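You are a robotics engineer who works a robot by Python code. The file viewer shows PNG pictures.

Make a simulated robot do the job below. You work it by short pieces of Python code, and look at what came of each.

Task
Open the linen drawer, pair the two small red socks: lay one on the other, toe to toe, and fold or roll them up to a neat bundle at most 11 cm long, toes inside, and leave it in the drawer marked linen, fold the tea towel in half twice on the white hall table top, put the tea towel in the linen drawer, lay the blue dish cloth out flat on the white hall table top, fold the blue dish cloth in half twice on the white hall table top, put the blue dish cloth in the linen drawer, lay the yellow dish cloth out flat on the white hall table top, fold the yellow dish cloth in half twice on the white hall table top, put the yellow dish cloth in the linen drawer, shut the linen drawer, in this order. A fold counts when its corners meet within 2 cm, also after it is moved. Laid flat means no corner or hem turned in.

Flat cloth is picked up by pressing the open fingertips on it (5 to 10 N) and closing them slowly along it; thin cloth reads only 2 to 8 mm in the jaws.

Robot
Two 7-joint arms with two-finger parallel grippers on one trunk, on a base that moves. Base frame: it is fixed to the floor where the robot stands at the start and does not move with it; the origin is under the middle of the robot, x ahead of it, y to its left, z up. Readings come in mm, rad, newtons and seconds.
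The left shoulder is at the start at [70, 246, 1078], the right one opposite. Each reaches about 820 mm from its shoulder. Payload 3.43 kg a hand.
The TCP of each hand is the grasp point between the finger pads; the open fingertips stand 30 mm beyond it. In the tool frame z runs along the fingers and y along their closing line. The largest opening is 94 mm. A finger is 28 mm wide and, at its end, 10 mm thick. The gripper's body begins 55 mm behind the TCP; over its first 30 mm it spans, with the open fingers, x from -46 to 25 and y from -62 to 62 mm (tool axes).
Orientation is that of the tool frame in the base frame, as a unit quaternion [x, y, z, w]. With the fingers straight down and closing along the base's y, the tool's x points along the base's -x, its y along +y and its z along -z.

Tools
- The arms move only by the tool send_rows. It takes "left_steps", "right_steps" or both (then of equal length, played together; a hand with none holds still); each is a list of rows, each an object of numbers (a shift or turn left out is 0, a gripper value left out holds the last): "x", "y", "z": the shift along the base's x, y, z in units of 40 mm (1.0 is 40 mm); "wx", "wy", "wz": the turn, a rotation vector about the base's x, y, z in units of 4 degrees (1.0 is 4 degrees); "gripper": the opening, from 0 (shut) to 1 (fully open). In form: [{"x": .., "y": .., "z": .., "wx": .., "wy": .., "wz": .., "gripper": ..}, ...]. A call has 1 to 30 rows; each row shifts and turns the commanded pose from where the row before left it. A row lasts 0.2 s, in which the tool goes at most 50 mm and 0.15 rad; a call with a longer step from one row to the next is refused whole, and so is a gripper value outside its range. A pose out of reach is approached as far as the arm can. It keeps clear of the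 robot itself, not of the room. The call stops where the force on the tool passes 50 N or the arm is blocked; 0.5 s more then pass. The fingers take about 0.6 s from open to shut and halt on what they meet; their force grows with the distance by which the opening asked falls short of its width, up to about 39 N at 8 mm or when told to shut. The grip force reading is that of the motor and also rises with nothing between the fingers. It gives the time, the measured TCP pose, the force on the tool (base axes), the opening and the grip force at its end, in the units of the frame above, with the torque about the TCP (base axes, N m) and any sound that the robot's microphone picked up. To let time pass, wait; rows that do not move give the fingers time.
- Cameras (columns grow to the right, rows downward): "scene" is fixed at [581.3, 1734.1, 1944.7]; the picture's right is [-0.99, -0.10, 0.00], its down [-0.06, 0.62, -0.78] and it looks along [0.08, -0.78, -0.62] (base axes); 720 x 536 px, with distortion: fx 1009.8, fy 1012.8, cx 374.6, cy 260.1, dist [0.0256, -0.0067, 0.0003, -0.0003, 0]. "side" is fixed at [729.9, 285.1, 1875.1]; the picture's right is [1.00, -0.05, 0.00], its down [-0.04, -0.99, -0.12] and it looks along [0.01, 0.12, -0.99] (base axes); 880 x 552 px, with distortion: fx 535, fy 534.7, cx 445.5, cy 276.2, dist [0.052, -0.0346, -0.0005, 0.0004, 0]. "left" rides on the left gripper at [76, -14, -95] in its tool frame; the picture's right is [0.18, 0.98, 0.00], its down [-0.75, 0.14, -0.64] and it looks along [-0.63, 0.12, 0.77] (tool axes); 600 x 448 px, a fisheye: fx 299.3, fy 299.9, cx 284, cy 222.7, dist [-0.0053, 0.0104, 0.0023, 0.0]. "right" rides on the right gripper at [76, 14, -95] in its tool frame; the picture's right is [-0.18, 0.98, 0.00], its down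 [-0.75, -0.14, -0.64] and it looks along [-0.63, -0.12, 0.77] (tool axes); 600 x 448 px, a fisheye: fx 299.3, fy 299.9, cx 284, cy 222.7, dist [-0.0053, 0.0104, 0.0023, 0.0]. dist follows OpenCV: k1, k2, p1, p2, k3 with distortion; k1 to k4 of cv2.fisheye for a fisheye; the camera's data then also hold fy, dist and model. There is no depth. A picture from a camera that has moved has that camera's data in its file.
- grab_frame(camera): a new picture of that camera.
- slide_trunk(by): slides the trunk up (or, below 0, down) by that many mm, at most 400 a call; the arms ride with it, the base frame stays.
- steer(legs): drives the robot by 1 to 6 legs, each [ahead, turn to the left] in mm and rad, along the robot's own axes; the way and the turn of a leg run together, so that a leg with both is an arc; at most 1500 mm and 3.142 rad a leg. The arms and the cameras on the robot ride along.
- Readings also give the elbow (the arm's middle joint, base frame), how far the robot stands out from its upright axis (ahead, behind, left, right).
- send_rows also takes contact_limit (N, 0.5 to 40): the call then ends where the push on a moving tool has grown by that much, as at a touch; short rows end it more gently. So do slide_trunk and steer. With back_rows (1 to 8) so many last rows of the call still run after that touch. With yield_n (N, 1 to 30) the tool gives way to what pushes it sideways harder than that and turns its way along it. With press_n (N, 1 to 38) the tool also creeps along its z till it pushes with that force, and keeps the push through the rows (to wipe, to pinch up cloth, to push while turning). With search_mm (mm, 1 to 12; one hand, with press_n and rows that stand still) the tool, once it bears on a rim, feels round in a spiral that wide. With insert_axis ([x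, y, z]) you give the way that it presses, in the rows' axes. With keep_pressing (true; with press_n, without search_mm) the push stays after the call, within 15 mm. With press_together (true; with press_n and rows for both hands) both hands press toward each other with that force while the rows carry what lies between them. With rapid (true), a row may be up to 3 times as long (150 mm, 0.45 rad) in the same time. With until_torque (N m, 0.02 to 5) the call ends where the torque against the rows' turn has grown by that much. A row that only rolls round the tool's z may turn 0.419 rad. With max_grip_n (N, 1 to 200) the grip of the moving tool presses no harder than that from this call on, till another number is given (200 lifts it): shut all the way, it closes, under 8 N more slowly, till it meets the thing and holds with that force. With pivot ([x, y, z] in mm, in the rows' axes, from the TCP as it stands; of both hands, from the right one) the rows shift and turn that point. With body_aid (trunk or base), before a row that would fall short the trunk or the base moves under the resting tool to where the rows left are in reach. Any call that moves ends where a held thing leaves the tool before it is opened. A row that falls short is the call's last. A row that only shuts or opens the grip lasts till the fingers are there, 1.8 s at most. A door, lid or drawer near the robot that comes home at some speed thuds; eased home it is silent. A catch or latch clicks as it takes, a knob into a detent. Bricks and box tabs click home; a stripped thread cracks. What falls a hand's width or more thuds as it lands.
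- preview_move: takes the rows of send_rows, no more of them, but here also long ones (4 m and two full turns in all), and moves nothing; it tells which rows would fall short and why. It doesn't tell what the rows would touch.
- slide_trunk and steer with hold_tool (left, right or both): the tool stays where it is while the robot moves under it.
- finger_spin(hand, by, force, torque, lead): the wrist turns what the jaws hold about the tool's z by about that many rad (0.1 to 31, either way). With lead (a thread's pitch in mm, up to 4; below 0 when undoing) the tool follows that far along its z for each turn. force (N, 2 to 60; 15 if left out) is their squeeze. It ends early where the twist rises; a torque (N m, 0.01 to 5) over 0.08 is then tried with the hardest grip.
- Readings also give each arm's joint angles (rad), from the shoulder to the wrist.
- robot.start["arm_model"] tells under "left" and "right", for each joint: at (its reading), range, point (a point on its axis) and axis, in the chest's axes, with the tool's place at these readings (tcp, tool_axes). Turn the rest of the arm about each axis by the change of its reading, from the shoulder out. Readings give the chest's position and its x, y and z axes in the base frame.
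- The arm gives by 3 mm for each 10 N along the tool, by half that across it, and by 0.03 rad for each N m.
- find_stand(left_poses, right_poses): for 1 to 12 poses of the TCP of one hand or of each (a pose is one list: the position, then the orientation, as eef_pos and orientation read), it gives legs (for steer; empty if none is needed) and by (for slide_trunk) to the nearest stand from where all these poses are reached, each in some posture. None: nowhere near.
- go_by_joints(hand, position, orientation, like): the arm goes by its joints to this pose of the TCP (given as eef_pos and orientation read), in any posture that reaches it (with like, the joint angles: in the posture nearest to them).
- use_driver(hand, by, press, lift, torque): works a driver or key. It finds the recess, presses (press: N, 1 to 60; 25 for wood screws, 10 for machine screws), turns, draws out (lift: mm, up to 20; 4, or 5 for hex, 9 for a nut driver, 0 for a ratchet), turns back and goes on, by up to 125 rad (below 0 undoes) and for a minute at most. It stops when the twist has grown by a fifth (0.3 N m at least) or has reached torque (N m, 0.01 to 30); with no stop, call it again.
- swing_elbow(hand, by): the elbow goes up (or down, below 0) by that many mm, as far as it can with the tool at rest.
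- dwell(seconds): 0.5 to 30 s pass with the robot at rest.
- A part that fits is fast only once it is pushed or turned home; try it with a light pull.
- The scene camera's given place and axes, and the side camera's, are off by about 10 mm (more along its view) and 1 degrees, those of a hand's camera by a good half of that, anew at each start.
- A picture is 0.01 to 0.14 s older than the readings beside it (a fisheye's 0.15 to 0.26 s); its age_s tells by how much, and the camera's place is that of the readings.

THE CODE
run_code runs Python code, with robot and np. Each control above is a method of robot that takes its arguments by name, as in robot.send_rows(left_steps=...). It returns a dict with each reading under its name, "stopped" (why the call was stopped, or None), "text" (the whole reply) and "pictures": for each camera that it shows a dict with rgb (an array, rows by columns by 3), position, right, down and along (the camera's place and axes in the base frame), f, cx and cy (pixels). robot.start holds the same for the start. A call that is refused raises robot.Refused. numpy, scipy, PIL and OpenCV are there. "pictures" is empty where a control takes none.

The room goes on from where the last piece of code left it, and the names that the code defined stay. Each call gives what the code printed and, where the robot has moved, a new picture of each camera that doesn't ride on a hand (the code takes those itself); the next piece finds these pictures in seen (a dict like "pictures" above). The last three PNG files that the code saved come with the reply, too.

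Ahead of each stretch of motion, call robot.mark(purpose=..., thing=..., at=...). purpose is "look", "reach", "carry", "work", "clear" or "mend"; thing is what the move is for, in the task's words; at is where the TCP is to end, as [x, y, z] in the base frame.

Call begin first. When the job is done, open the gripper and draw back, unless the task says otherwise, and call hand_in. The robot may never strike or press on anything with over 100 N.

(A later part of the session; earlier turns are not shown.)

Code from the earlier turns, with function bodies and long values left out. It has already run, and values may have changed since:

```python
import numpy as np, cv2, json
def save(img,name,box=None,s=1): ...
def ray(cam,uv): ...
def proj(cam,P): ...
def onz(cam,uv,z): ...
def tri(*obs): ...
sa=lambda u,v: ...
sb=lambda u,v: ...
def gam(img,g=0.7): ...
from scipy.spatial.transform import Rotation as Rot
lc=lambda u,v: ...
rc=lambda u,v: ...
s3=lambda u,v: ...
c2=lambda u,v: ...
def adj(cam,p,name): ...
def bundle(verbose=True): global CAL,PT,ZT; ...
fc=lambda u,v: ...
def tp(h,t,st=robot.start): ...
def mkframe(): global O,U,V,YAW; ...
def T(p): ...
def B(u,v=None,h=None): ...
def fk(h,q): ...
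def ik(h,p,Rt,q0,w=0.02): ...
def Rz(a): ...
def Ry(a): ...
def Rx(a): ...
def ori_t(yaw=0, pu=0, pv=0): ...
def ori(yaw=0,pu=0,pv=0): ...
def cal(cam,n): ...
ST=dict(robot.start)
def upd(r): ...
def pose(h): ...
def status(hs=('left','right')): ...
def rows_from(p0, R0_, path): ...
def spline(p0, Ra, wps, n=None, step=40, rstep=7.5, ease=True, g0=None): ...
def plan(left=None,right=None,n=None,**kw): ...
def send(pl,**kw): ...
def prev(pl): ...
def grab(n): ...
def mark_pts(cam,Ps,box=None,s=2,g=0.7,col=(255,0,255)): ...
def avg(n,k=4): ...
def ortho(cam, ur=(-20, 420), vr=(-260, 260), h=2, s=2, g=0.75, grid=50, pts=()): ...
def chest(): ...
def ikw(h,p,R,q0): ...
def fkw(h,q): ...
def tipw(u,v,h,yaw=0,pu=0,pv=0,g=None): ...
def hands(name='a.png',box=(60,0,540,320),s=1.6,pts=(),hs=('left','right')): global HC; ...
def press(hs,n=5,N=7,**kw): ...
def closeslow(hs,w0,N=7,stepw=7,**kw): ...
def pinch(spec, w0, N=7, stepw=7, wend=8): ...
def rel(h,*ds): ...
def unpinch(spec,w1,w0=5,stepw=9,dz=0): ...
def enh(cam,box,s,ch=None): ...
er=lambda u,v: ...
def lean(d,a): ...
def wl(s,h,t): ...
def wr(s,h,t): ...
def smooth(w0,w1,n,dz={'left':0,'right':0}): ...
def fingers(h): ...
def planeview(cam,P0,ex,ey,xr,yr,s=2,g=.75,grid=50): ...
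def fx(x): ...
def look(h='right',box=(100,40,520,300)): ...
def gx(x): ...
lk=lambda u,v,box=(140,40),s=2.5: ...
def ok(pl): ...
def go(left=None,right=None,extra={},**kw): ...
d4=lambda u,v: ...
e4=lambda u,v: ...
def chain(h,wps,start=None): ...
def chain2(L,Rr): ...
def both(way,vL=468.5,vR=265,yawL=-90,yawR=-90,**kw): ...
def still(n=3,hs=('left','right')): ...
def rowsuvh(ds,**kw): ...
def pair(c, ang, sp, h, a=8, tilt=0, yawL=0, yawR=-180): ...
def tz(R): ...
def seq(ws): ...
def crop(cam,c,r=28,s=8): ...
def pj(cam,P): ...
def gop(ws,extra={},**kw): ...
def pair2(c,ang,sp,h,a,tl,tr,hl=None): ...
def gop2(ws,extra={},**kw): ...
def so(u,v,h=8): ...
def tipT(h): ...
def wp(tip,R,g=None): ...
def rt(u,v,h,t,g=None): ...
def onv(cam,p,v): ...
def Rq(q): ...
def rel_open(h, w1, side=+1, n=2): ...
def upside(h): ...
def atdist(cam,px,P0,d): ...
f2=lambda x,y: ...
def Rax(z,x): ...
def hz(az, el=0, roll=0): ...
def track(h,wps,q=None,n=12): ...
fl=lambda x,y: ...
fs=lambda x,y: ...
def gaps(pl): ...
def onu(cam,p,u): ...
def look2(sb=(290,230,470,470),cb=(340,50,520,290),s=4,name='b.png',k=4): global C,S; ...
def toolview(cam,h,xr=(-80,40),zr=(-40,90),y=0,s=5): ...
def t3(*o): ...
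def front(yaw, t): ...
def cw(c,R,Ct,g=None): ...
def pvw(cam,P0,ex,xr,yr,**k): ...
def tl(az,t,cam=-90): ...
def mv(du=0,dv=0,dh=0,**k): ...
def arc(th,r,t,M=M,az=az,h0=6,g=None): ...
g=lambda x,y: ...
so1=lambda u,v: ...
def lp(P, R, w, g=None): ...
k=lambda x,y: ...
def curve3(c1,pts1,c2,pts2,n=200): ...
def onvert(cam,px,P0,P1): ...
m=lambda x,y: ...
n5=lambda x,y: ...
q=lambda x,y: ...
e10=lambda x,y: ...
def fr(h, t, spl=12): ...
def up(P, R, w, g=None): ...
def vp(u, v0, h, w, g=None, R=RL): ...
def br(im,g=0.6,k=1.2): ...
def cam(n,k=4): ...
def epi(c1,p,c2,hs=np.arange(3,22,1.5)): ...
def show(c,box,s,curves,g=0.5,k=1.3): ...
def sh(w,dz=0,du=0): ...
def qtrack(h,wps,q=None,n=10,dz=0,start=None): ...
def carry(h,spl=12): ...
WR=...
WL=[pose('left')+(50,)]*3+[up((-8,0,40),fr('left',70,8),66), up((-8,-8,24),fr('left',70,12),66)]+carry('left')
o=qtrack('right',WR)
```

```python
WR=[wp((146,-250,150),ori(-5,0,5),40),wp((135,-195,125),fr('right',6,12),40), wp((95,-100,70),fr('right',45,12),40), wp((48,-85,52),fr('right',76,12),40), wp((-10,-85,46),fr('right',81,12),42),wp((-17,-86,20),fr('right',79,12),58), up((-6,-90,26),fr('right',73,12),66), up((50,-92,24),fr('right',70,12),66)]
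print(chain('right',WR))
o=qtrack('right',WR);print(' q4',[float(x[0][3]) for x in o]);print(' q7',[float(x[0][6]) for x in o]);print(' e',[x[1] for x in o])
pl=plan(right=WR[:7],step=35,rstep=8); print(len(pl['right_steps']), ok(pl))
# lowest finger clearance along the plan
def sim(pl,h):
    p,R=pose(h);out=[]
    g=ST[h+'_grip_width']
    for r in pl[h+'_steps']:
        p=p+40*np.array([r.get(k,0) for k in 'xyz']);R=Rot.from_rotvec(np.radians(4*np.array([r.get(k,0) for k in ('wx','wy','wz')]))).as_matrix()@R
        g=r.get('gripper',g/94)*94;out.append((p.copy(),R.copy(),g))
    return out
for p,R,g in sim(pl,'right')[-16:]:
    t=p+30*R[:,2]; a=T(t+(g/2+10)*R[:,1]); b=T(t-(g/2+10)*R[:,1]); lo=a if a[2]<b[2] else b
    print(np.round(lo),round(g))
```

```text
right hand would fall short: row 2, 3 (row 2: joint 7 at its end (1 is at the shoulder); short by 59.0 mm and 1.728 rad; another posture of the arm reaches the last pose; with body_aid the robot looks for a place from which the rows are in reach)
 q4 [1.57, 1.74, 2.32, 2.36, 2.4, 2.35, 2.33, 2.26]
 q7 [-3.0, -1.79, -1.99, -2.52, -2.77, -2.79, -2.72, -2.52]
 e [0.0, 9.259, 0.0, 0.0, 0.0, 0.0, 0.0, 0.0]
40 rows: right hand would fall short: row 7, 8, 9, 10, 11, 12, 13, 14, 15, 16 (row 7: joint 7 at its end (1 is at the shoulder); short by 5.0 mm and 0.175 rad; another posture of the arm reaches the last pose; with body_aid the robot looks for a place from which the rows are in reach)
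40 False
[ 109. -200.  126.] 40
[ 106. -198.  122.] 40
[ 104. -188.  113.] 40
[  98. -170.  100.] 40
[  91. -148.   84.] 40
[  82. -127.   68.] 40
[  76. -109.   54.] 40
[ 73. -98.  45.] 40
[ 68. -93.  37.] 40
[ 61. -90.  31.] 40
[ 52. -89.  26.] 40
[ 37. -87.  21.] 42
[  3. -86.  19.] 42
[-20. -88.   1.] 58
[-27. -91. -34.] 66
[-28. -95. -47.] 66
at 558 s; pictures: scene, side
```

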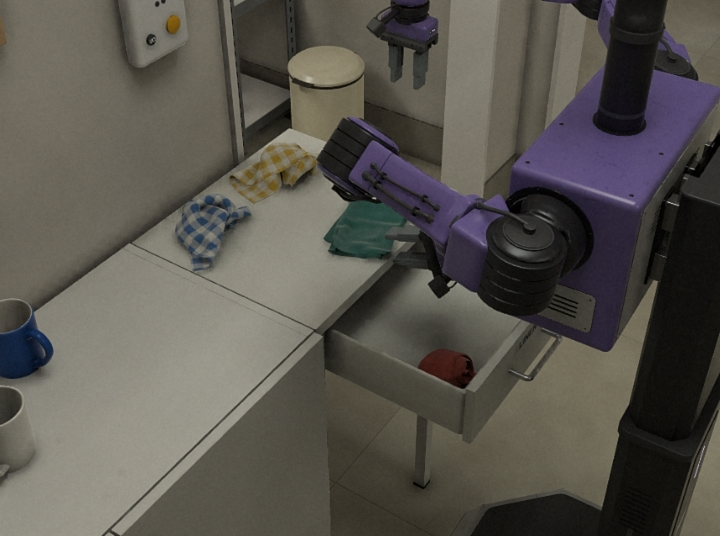

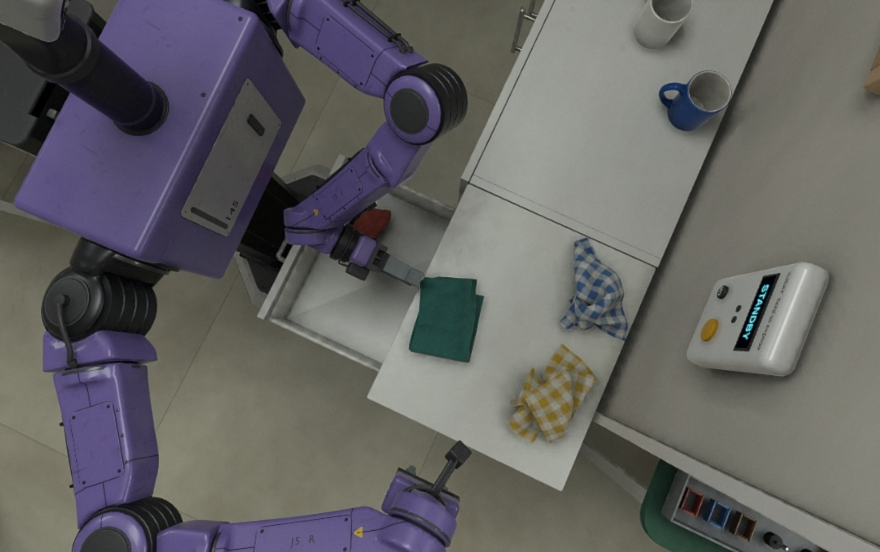

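```python
WR=[wp((146,-245,145),ori(-178,0,5),40),wp((132,-190,120),fr('right',8,12),40), wp((95,-102,72),fr('right',45,12),40), wp((48,-85,54),fr('right',76,12),40), wp((-10,-85,47),fr('right',81,12),42),wp((-18,-86,22),fr('right',79,12),56), up((-6,-90,27),fr('right',73,12),66)]
print(chain('right',WR))
pl=plan(right=WR[:5],step=35,rstep=8.4); print(len(pl['right_steps']), ok(pl)); print(gaps(pl))
for p,R,g in sim(pl,'right')[-8:]:
    t=p+30*R[:,2]; a=T(t+(g/2+10)*R[:,1]); b=T(t-(g/2+10)*R[:,1]); lo=a if a[2]<b[2] else b
    print(np.round(lo),round(g))
```

```text
every row is in reach
35 True
Traceback (most recent call last):
  File "code237", line 3, in <module>
    pl=plan(right=WR[:5],step=35,rstep=8.4); print(len(pl['right_steps']), ok(pl)); print(gaps(pl))
                                                                                          ~~~~^^^^
  File "code146", line 7, in gaps
    for i in range(len(pl['left_steps'])):
                       ~~^^^^^^^^^^^^^^
KeyError: 'left_steps'
at 558 s; pictures: scene, side
```

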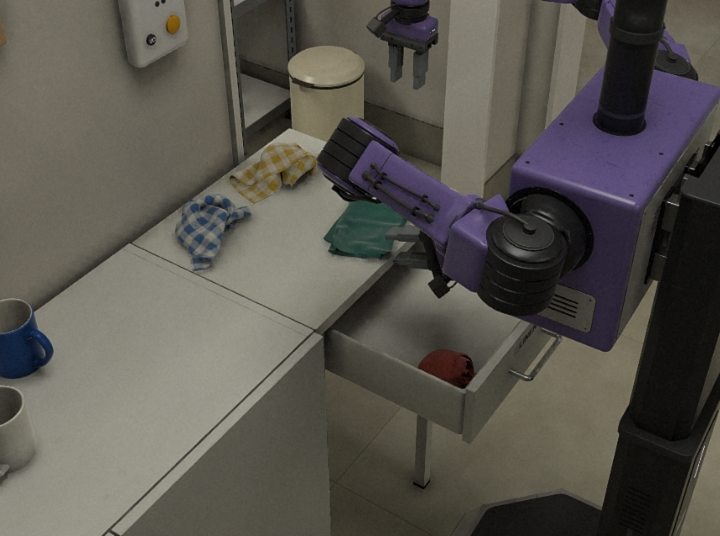

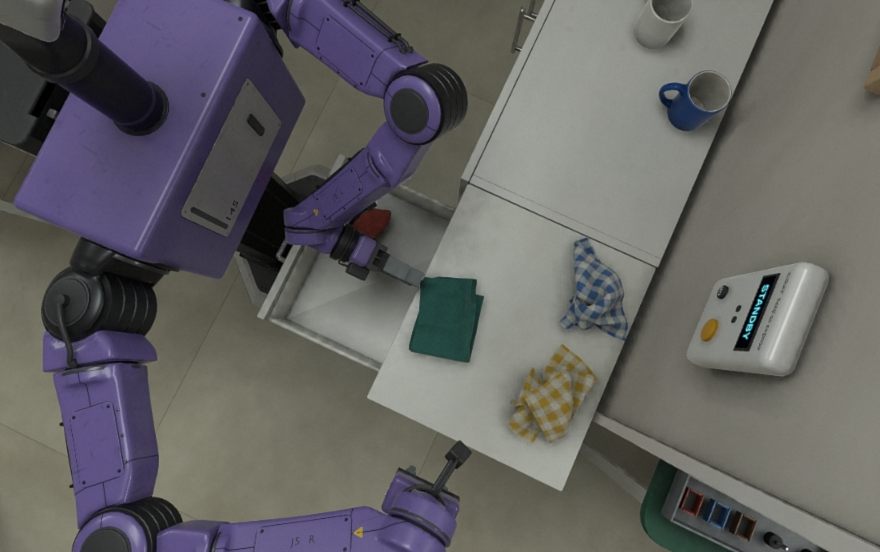

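```python
tR=up((50,-92,24),fr('right',70,12),66); tL=up((30,-8,26),fr('left',70,12),66)
robot.mark(purpose='reach',thing='tea towel',at=[float(x) for x in tR[0]])
r=send(pl); print(r['stopped'])
if not r['stopped']:
    WR2=[wp((-18,-86,22),fr('right',79,12),56), up((-6,-90,27),fr('right',73,12),66), up((20,-91,25),fr('right',70,12),66), tR]
    WL2=[wp((-16,4,18),fr('left',70,5),56), up((-7,-5,28),fr('left',70,10),66), up((12,-8,27),fr('left',70,12),66), tL]
    pl=plan(left=WL2,right=WR2,step=16,rstep=5); print(len(pl['left_steps']),ok(pl)); gaps(pl)
    r=send(pl) if ok(pl) else None
status()
L=cam('left');Rr_=cam('right');S=cam('side')
save(np.hstack([br(L['rgb'],.7,1.1),br(Rr_['rgb'],.7,1.1)]),'a.png',s=1.4)
save(br(ortho(S,ur=(-60,200),vr=(-160,120),h=8,s=3)),'c.png')
```

```text
None
8 True
left tcp [-8.6  0.8  5.4] tip [19.  -5.  -4.9] z [ 0.92 -0.19 -0.34] x [0.21 0.98 0.  ] F [2.1 0.3 0.4] w 66.2 g 0.1 q [ 1.67 -0.2   0.66  1.99 -2.28 -1.96  1.61]
right tcp [ 11.5 -99.9   2.7] tip [ 39.1 -94.   -7.5] z [ 0.92  0.2  -0.34] x [ 0.21 -0.98 -0.  ] F [-0.2 -2.8  3.6] w 65.9 g 0.0 q [ 0.62  1.03  1.53  2.26 -1.08  1.35  2.94]
t 568.6 stopped None chest [-413.   28.  330.]
at 569 s; pictures: scene, side, a.png, c.png
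```

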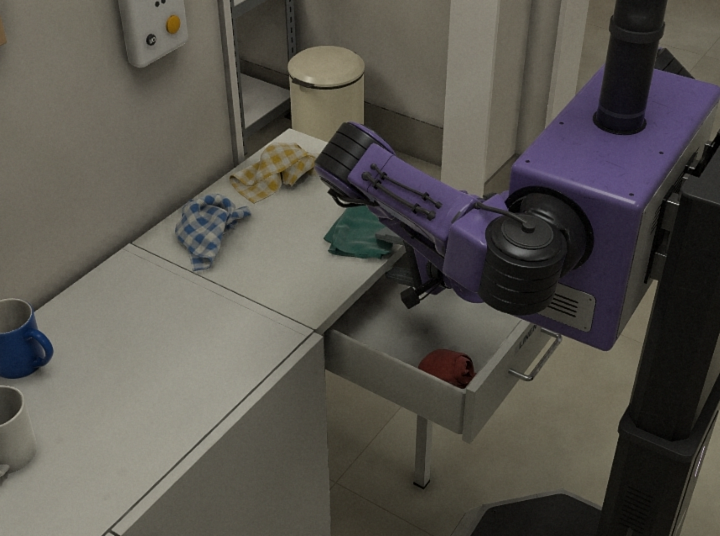

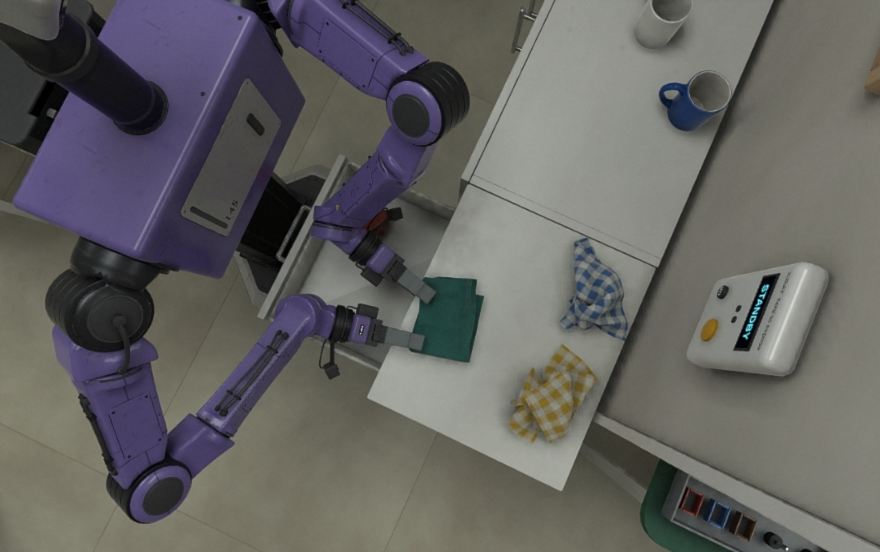

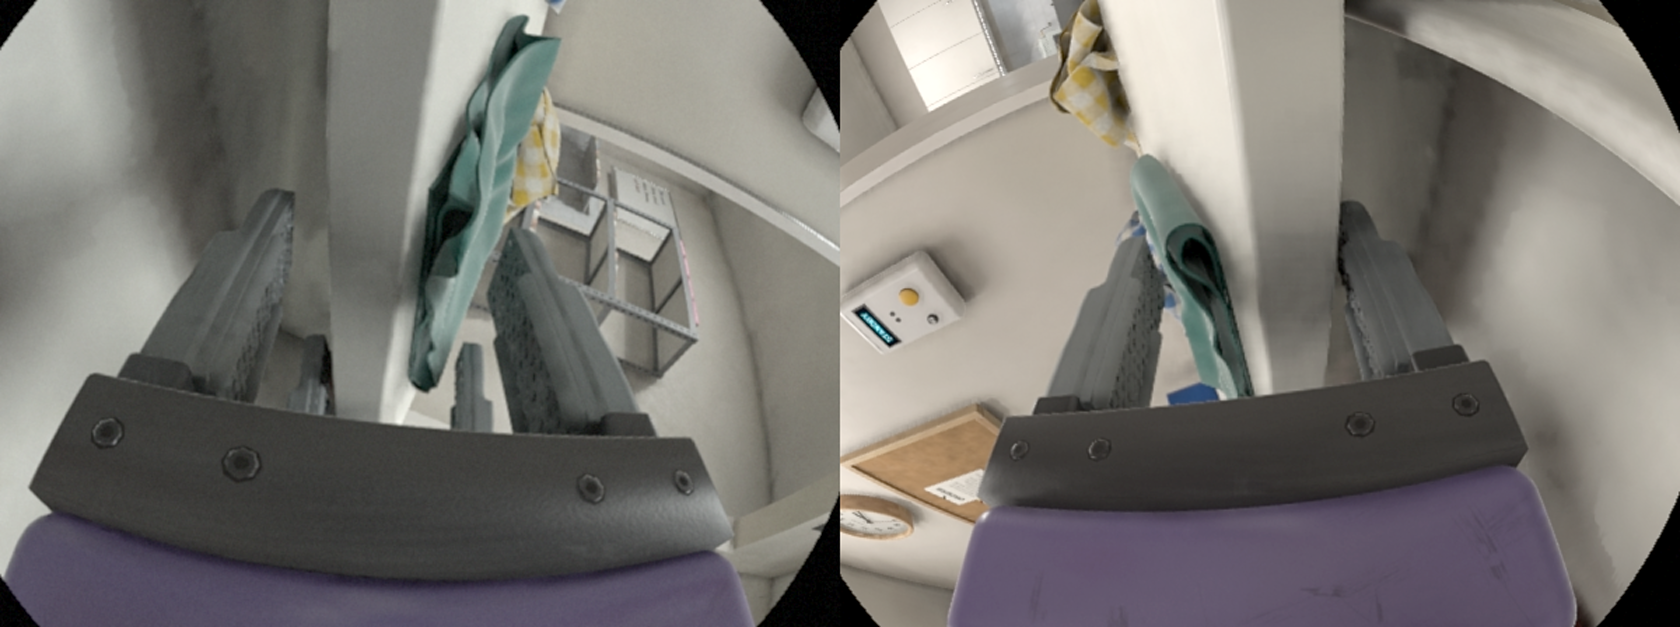

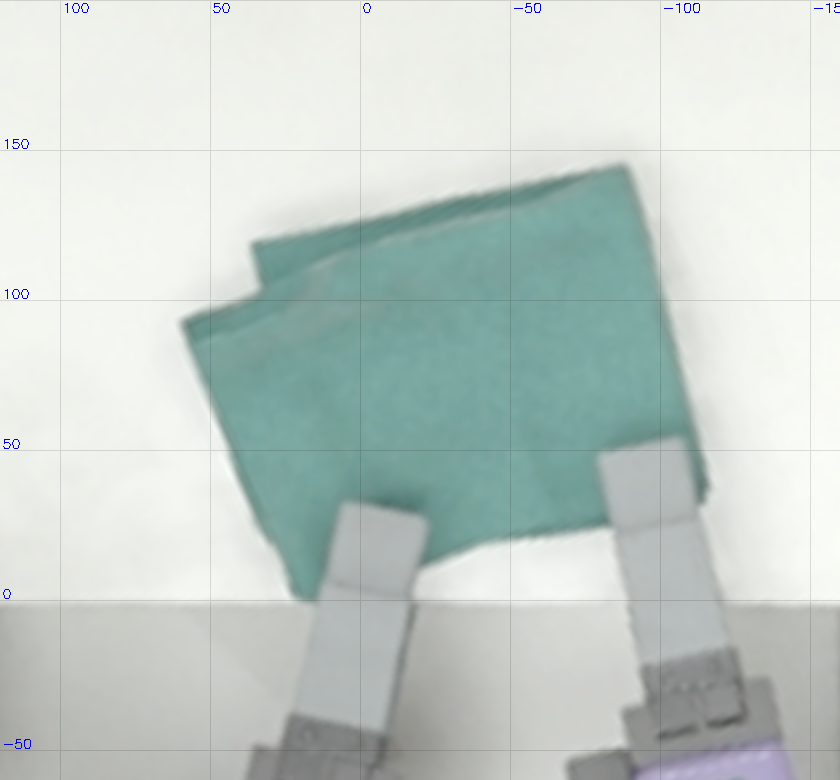

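```python
F0={h:np.array(ST[h+'_wrist_force']) for h in ('left','right')}
FL=lambda t,s=12: fr('left',t,s)
FR=lambda t,s=12: fr('right',t,s)
robot.mark(purpose='reach',thing='tea towel',at=[float(x) for x in up((33,-15,8),FL(70),66)[0]])
r=go(left=[up((33,-15,20),FL(70),66),up((33,-15,12),FL(70),66),up((33,-15,8.5),FL(70),66),up((33,-15,8.5),FL(70),66)],right=[up((51,-94,20),FR(70),66),up((51,-94,12),FR(70),66),up((51,-94,8.5),FR(70),66),up((51,-94,8.5),FR(70),66)],step=10)
status()
def upt(h):
    p,R=pose(h);w=ST[h+'_grip_width'];t=p+30*R[:,2];a=T(t+w/2*R[:,1]);b=T(t-w/2*R[:,1]);return (a,b) if a[2]>b[2] else (b,a)
for h in F0: print(h,np.round(np.array(ST[h+'_wrist_force'])-F0[h],1),np.round(upt(h),1))
def two(box=(150,0,450,330),s=2.4,name='a.png',g=.6,k=1.2):
    global L,Rr_
    L=cam('left');Rr_=cam('right')
    save(np.hstack([br(L['rgb'],g,k)[box[1]:box[3],box[0]:box[2]],br(Rr_['rgb'],g,k)[box[1]:box[3],box[0]:box[2]]]),name,s=s)
two()
```

```text
left tcp [ -5.9  -7.2 -12.6] tip [ 21.7 -13.  -22.9] z [ 0.92 -0.19 -0.34] x [0.21 0.98 0.  ] F [2.7 0.2 0.7] w 66.2 g 0.1 q [ 1.57 -0.18  0.67  1.91 -2.34 -1.95  1.55]
right tcp [  11.9 -102.6  -11.9] tip [ 39.5 -96.7 -22.2] z [ 0.92  0.2  -0.34] x [ 0.21 -0.98  0.  ] F [ 0.2 -2.5  4.9] w 65.9 g 0.5 q [ 0.61  1.02  1.52  2.21 -1.1   1.33  2.97]
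t 569.8 stopped None chest [-414.   28.  331.]
left [ 0.5 -0.4  0.3] [[ 32.7 -15.4   8.3]
 [ 10.7 -10.6 -54. ]]
right [0.5 0.1 1.3] [[ 50.5 -94.3   8.7]
 [ 28.4 -99.2 -53.2]]
at 570 s; pictures: scene, side, a.png
```

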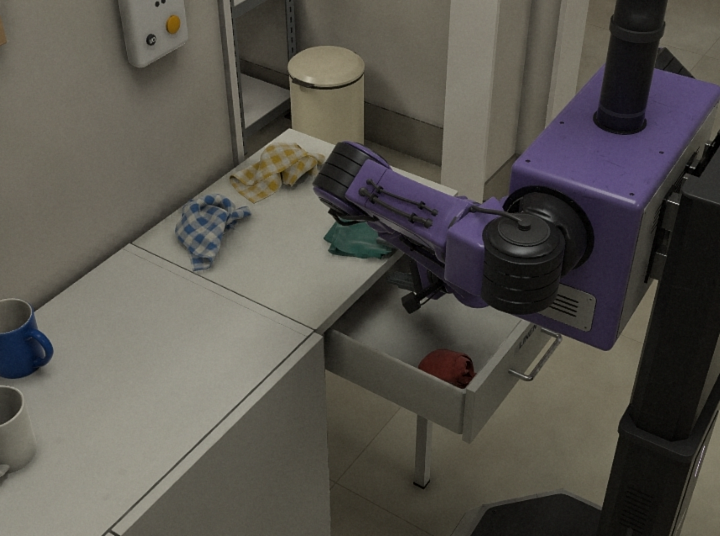

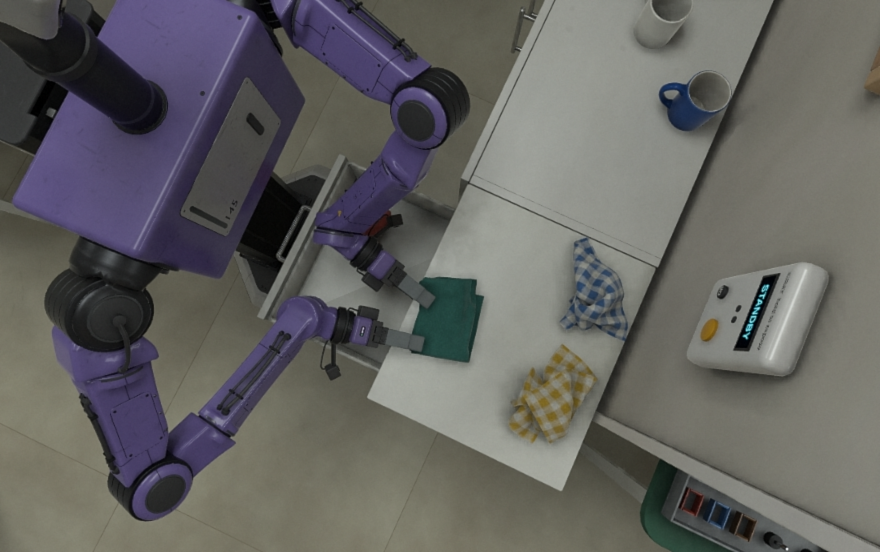

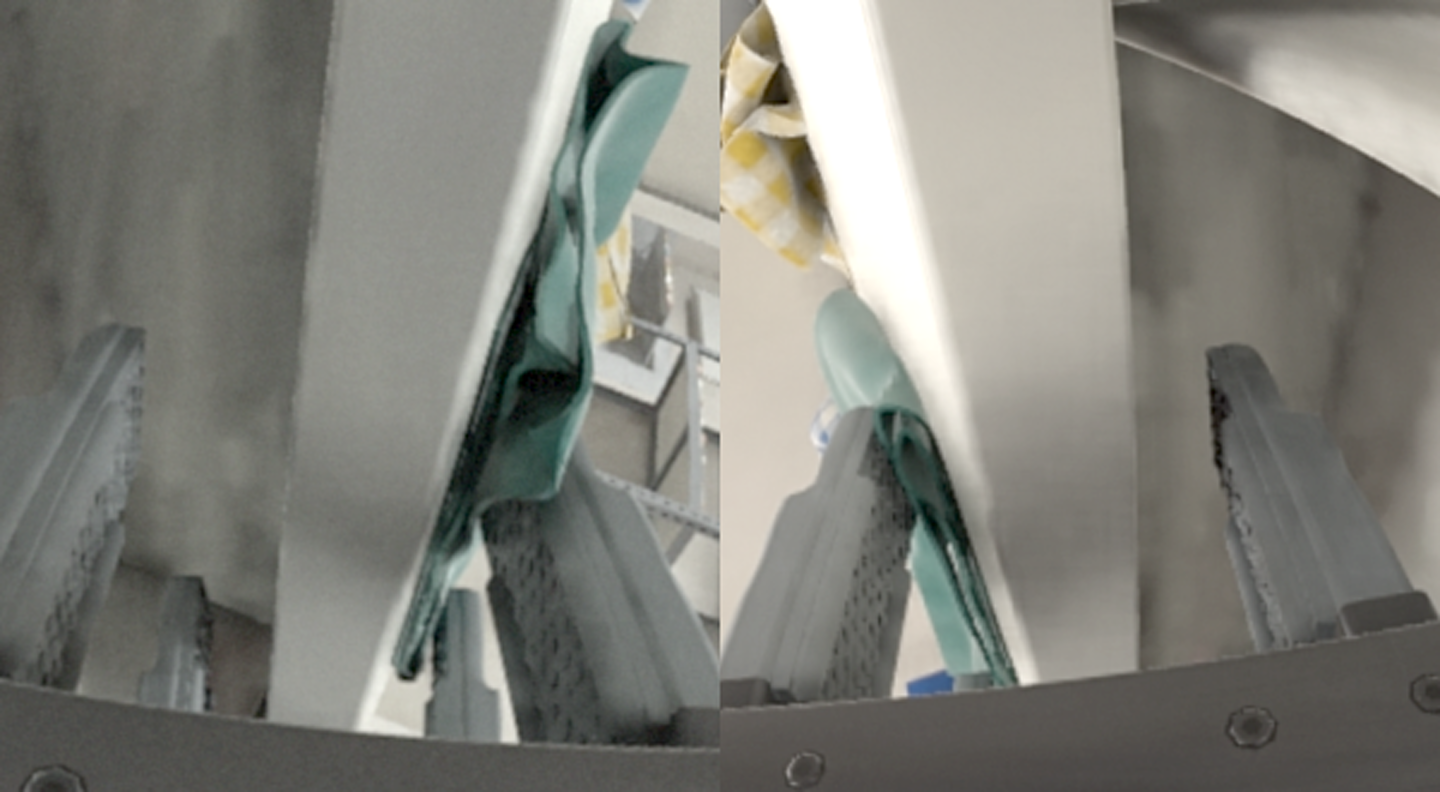

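```python
r=go(left=[up((33,-15,6.0),FL(70),66)]*3,right=[up((51,-94,6.8),FR(70),66)]*3,step=10)
for h in F0: print(h,np.round(np.array(ST[h+'_wrist_force'])-F0[h],1),np.round(upt(h),1))
two()
```

```text
left [0.4 0.6 4.2] [[ 33.2 -15.6   7.6]
 [ 10.7 -11.  -55.4]]
right [ 0.7 -0.1  1.1] [[ 51.3 -93.3   7. ]
 [ 29.2 -98.3 -54.9]]
at 571 s; pictures: scene, side, a.png
```

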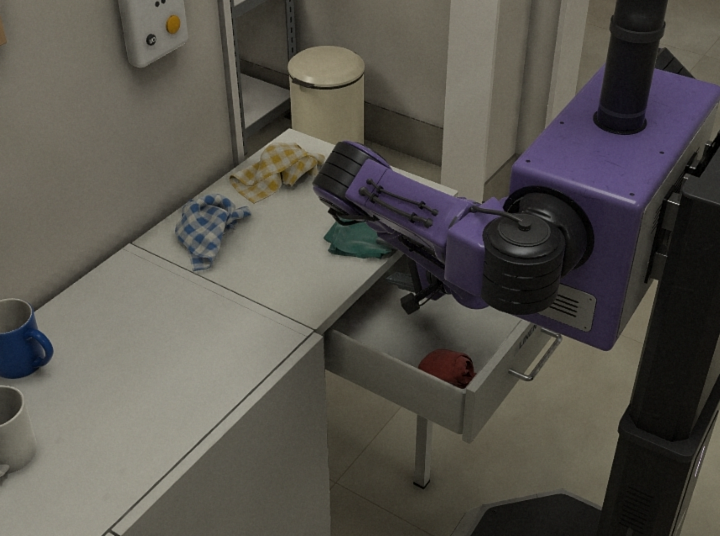

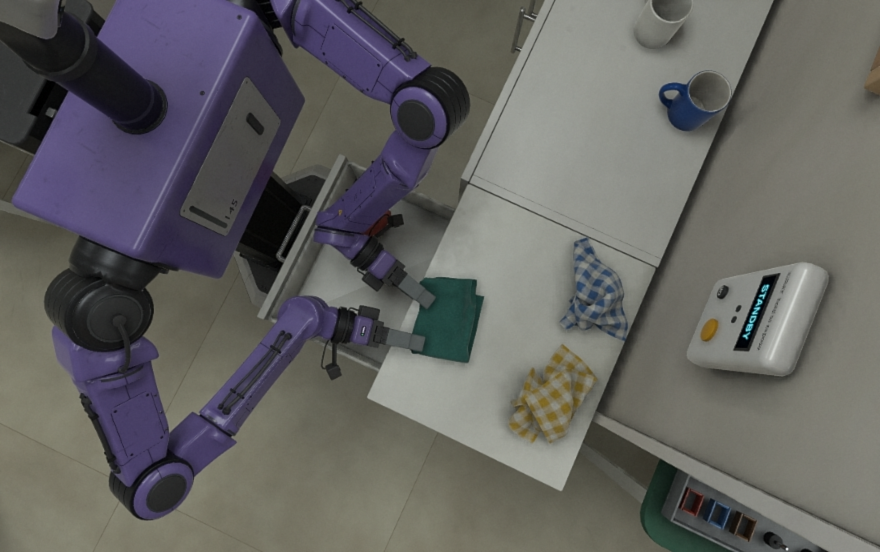

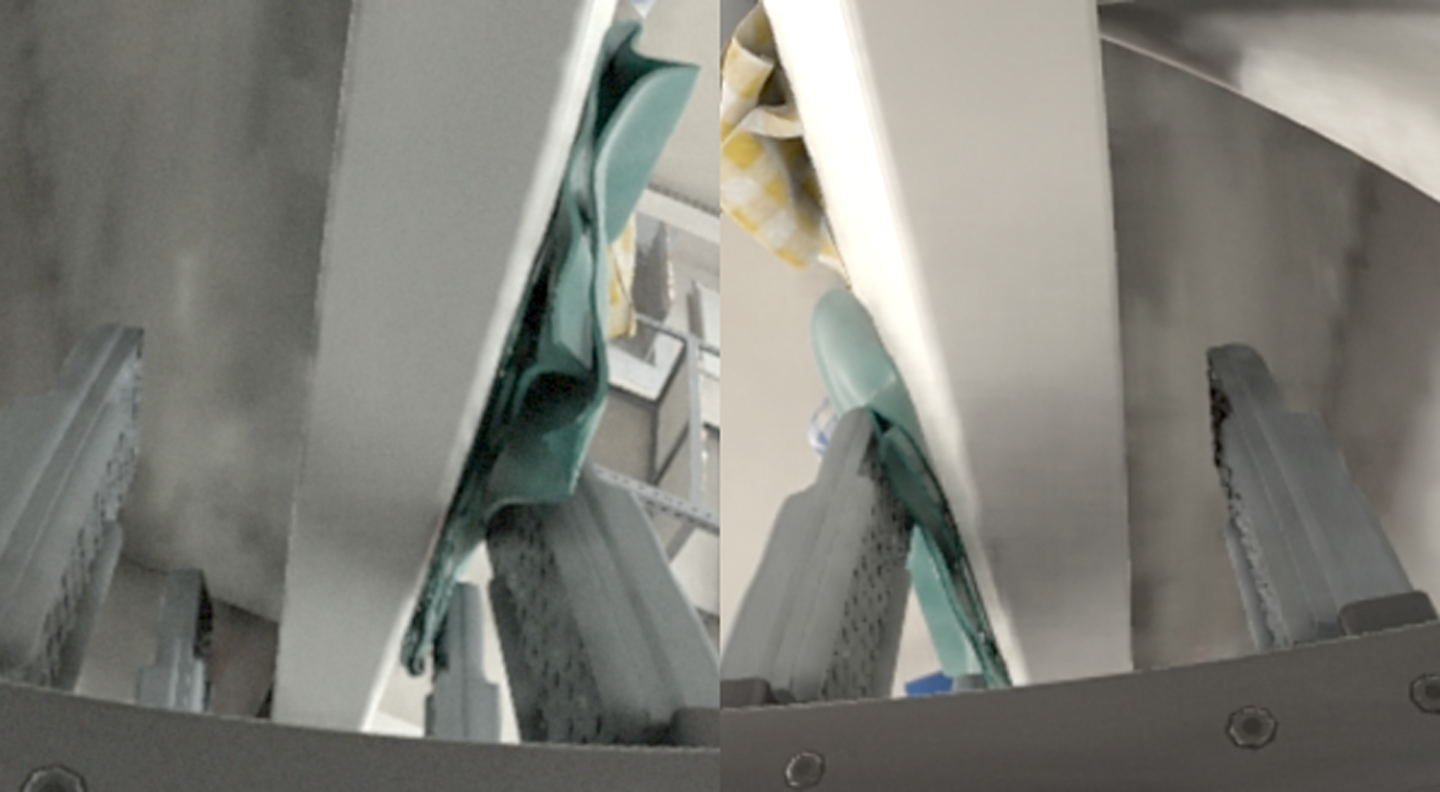

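```python
robot.mark(purpose='reach',thing='tea towel',at=[float(x) for x in up((-3,9,7),FL(70),66)[0]])
n=7
Ls=[mv(-34/n,24.5/n,0) for i in range(n)]+[{}]; Rs=[mv(0,0,-0.8)]+[mv(-52/n,22/n,0) for i in range(n)]
Ls=[{}]+Ls[:-1]
r=send(dict(left_steps=Ls,right_steps=Rs)); print(r['stopped'])
for h in F0: print(h,np.round(np.array(ST[h+'_wrist_force'])-F0[h],1),np.round(upt(h),1))
two()
S=cam('side');save(br(ortho(S,ur=(-60,200),vr=(-160,120),h=8,s=3)),'c.png')
```

```text
None
left [-0.2 -0.7  2.3] [[ -0.2   8.7   7.3]
 [-22.5  13.5 -55.3]]
right [ 0.7 -0.4  1.2] [[ -1.  -71.6   6.2]
 [-23.1 -76.5 -55.7]]
at 573 s; pictures: scene, side, a.png, c.png
```

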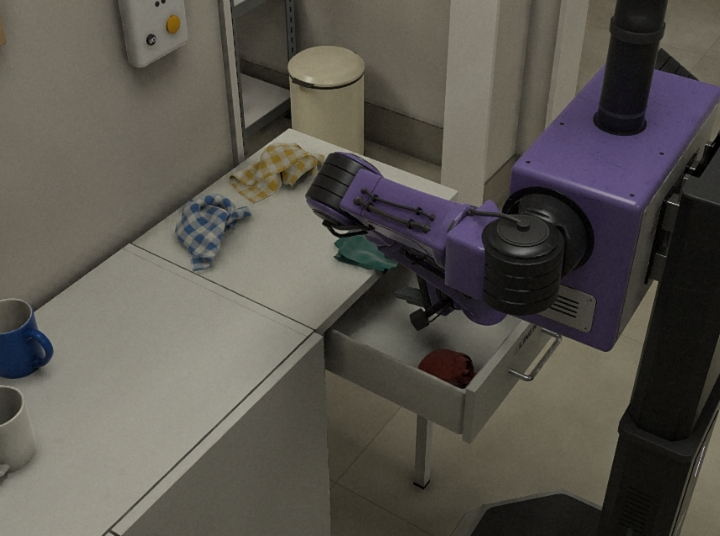

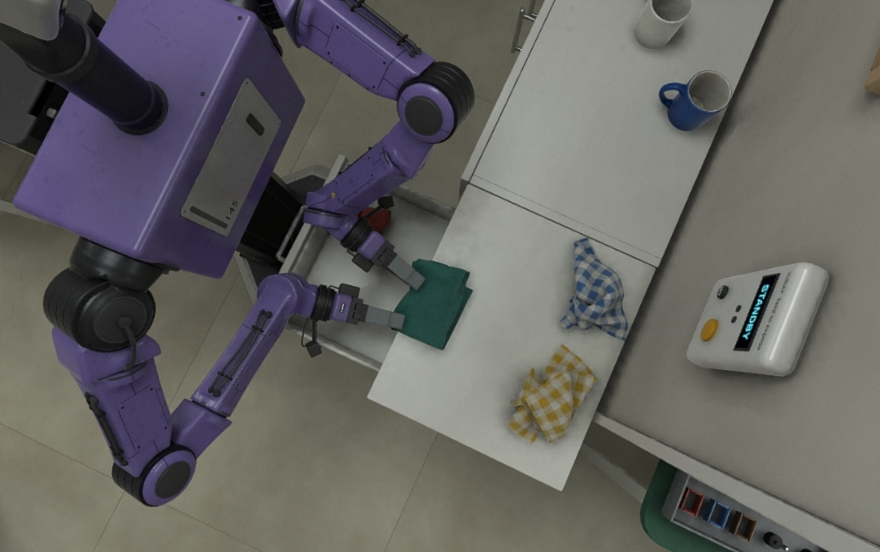

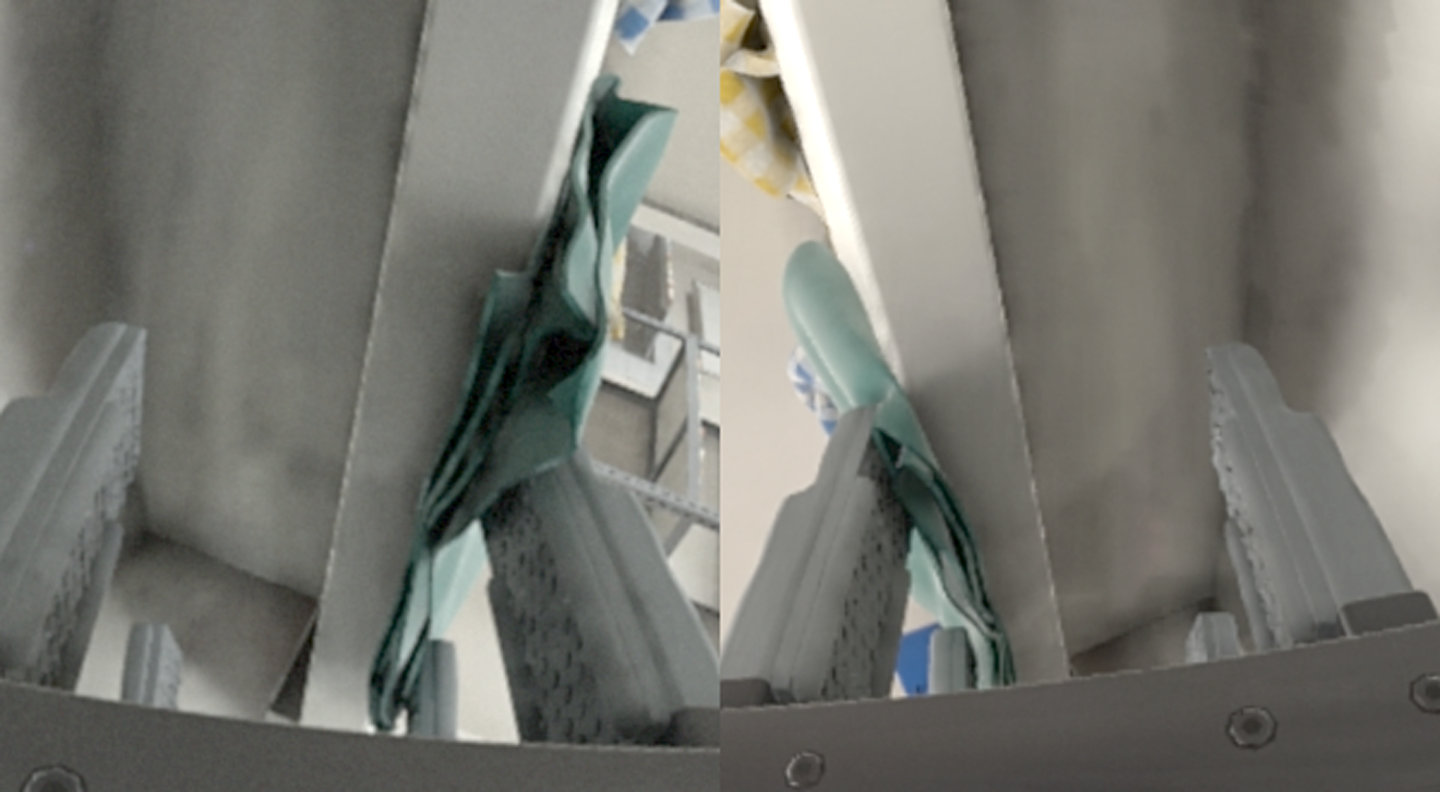

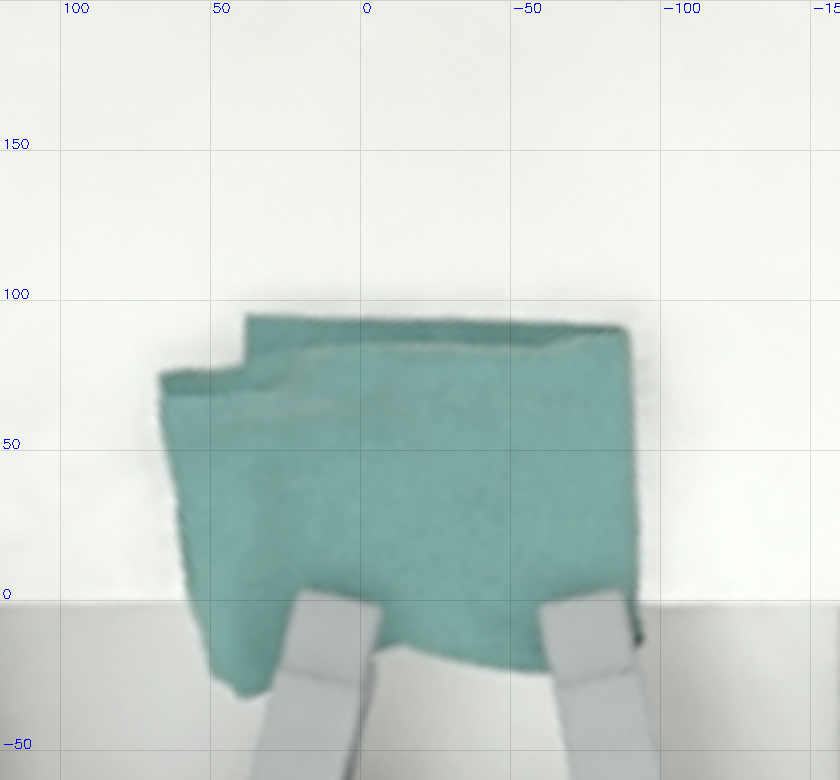

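```python
seqw=[(-2,56,7.3),(-3.5,45,7.3),(-4,34,7.3),(-4,24,7.3),(-4,15,7.5),(-4,8,7.8),(-4,4,8.0)]
Lw=[up((u,9,h),FL(70),w,(w if w>5 else 0)) for u,w,h in seqw]; Rw=[up((u,-71.6,h-0.8),FR(70),w,(w if w>5 else 0)) for u,w,h in seqw]
Lw+= [Lw[-1]]*2; Rw+=[Rw[-1]]*2
r=go(left=Lw,right=Rw,step=20); status()
for h in F0: print(h,np.round(np.array(ST[h+'_wrist_force'])-F0[h],1),np.round(upt(h),1))
two()
S=cam('side');save(br(ortho(S,ur=(-60,200),vr=(-160,120),h=8,s=3)),'c.png')
```

```text
left tcp [-34.7  15.5  16. ] tip [-7.1  9.8  5.5] z [ 0.92 -0.19 -0.35] x [ 0.2   0.98 -0.  ] F [-0.4 -0.2  1. ] w 1.8 g 38.7 q [ 1.61 -0.1   0.71  2.1  -2.27 -2.1   1.61]
right tcp [-35.1 -77.7  15.2] tip [ -7.5 -71.8   4.9] z [ 0.92  0.2  -0.34] x [ 0.21 -0.98 -0.01] F [-5.6 -2.4  2.7] w 1.8 g 38.6 q [ 0.55  0.99  1.5   2.36 -1.2   1.52  2.82]
t 573.6 stopped None chest [-414.   28.  329.]
left [-2.5  0.7  0.6] [[-6.8  9.7  6.4]
 [-7.4  9.8  4.7]]
right [-4.6  2.8 -0.9] [[ -7.2 -71.7   5.8]
 [ -7.8 -71.8   4.1]]
at 574 s; pictures: scene, side, a.png, c.png
```

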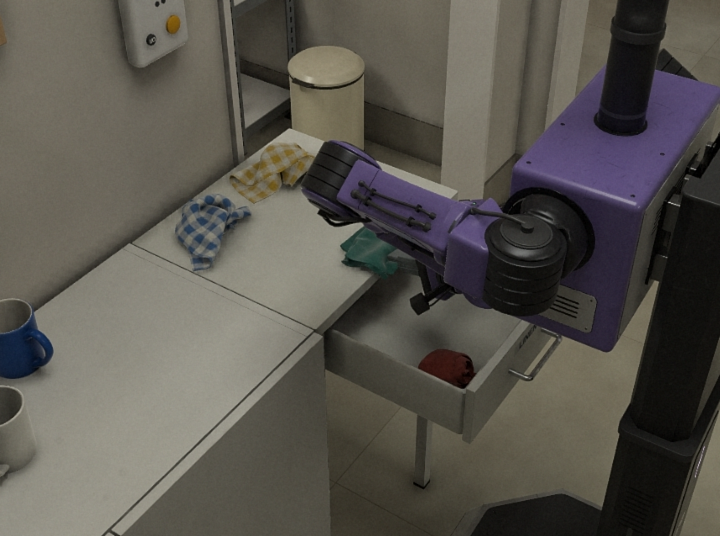

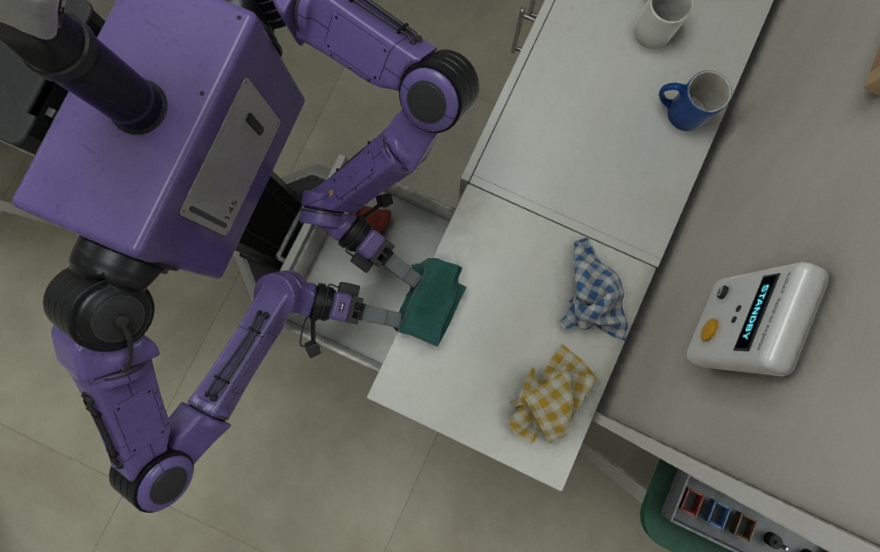

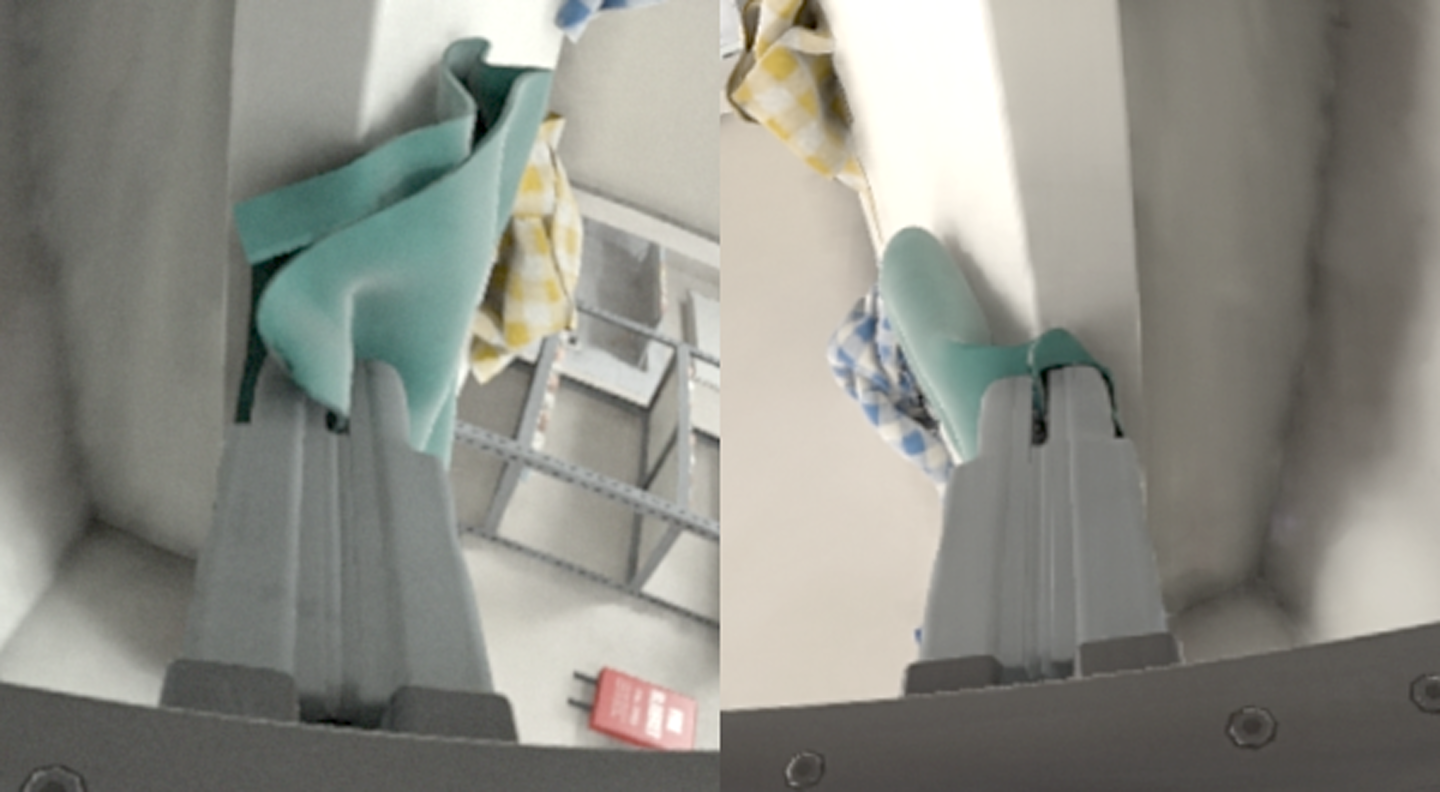

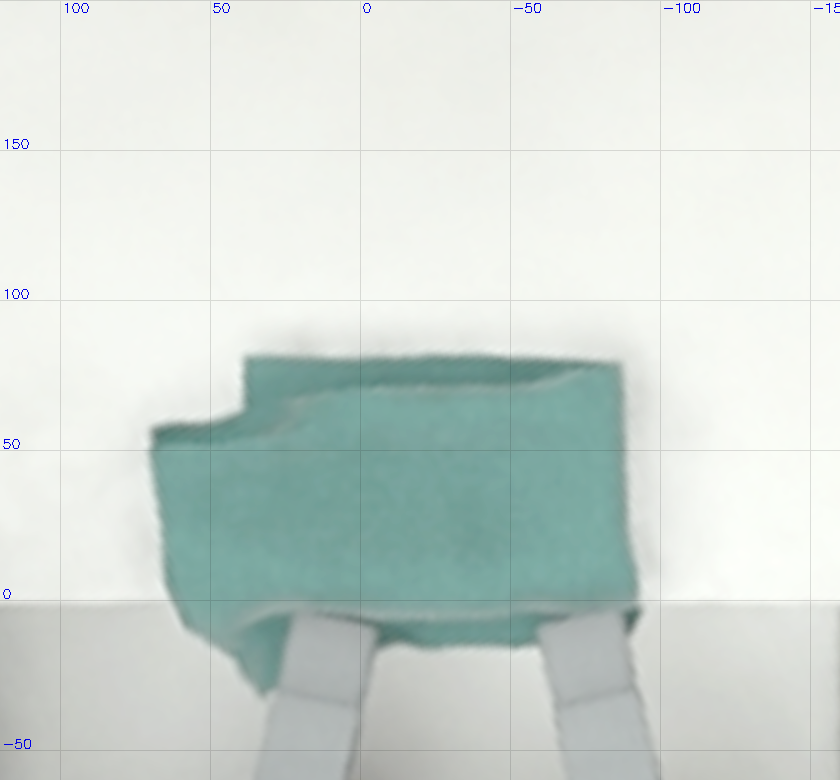

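```python
L=cam('left',10);Rr_=cam('right',10);C=cam('scene',10)
save(br(L['rgb'],.5,1.25),'a.png',box=(230,30,370,200),s=6)
save(br(Rr_['rgb'],.55,1.15),'b.png',box=(230,110,350,210),s=8)
save(br(C['rgb'],.5,1.25),'c.png',box=(335,230,425,300),s=11)
```

```text
at 574 s; pictures: a.png, b.png, c.png
```

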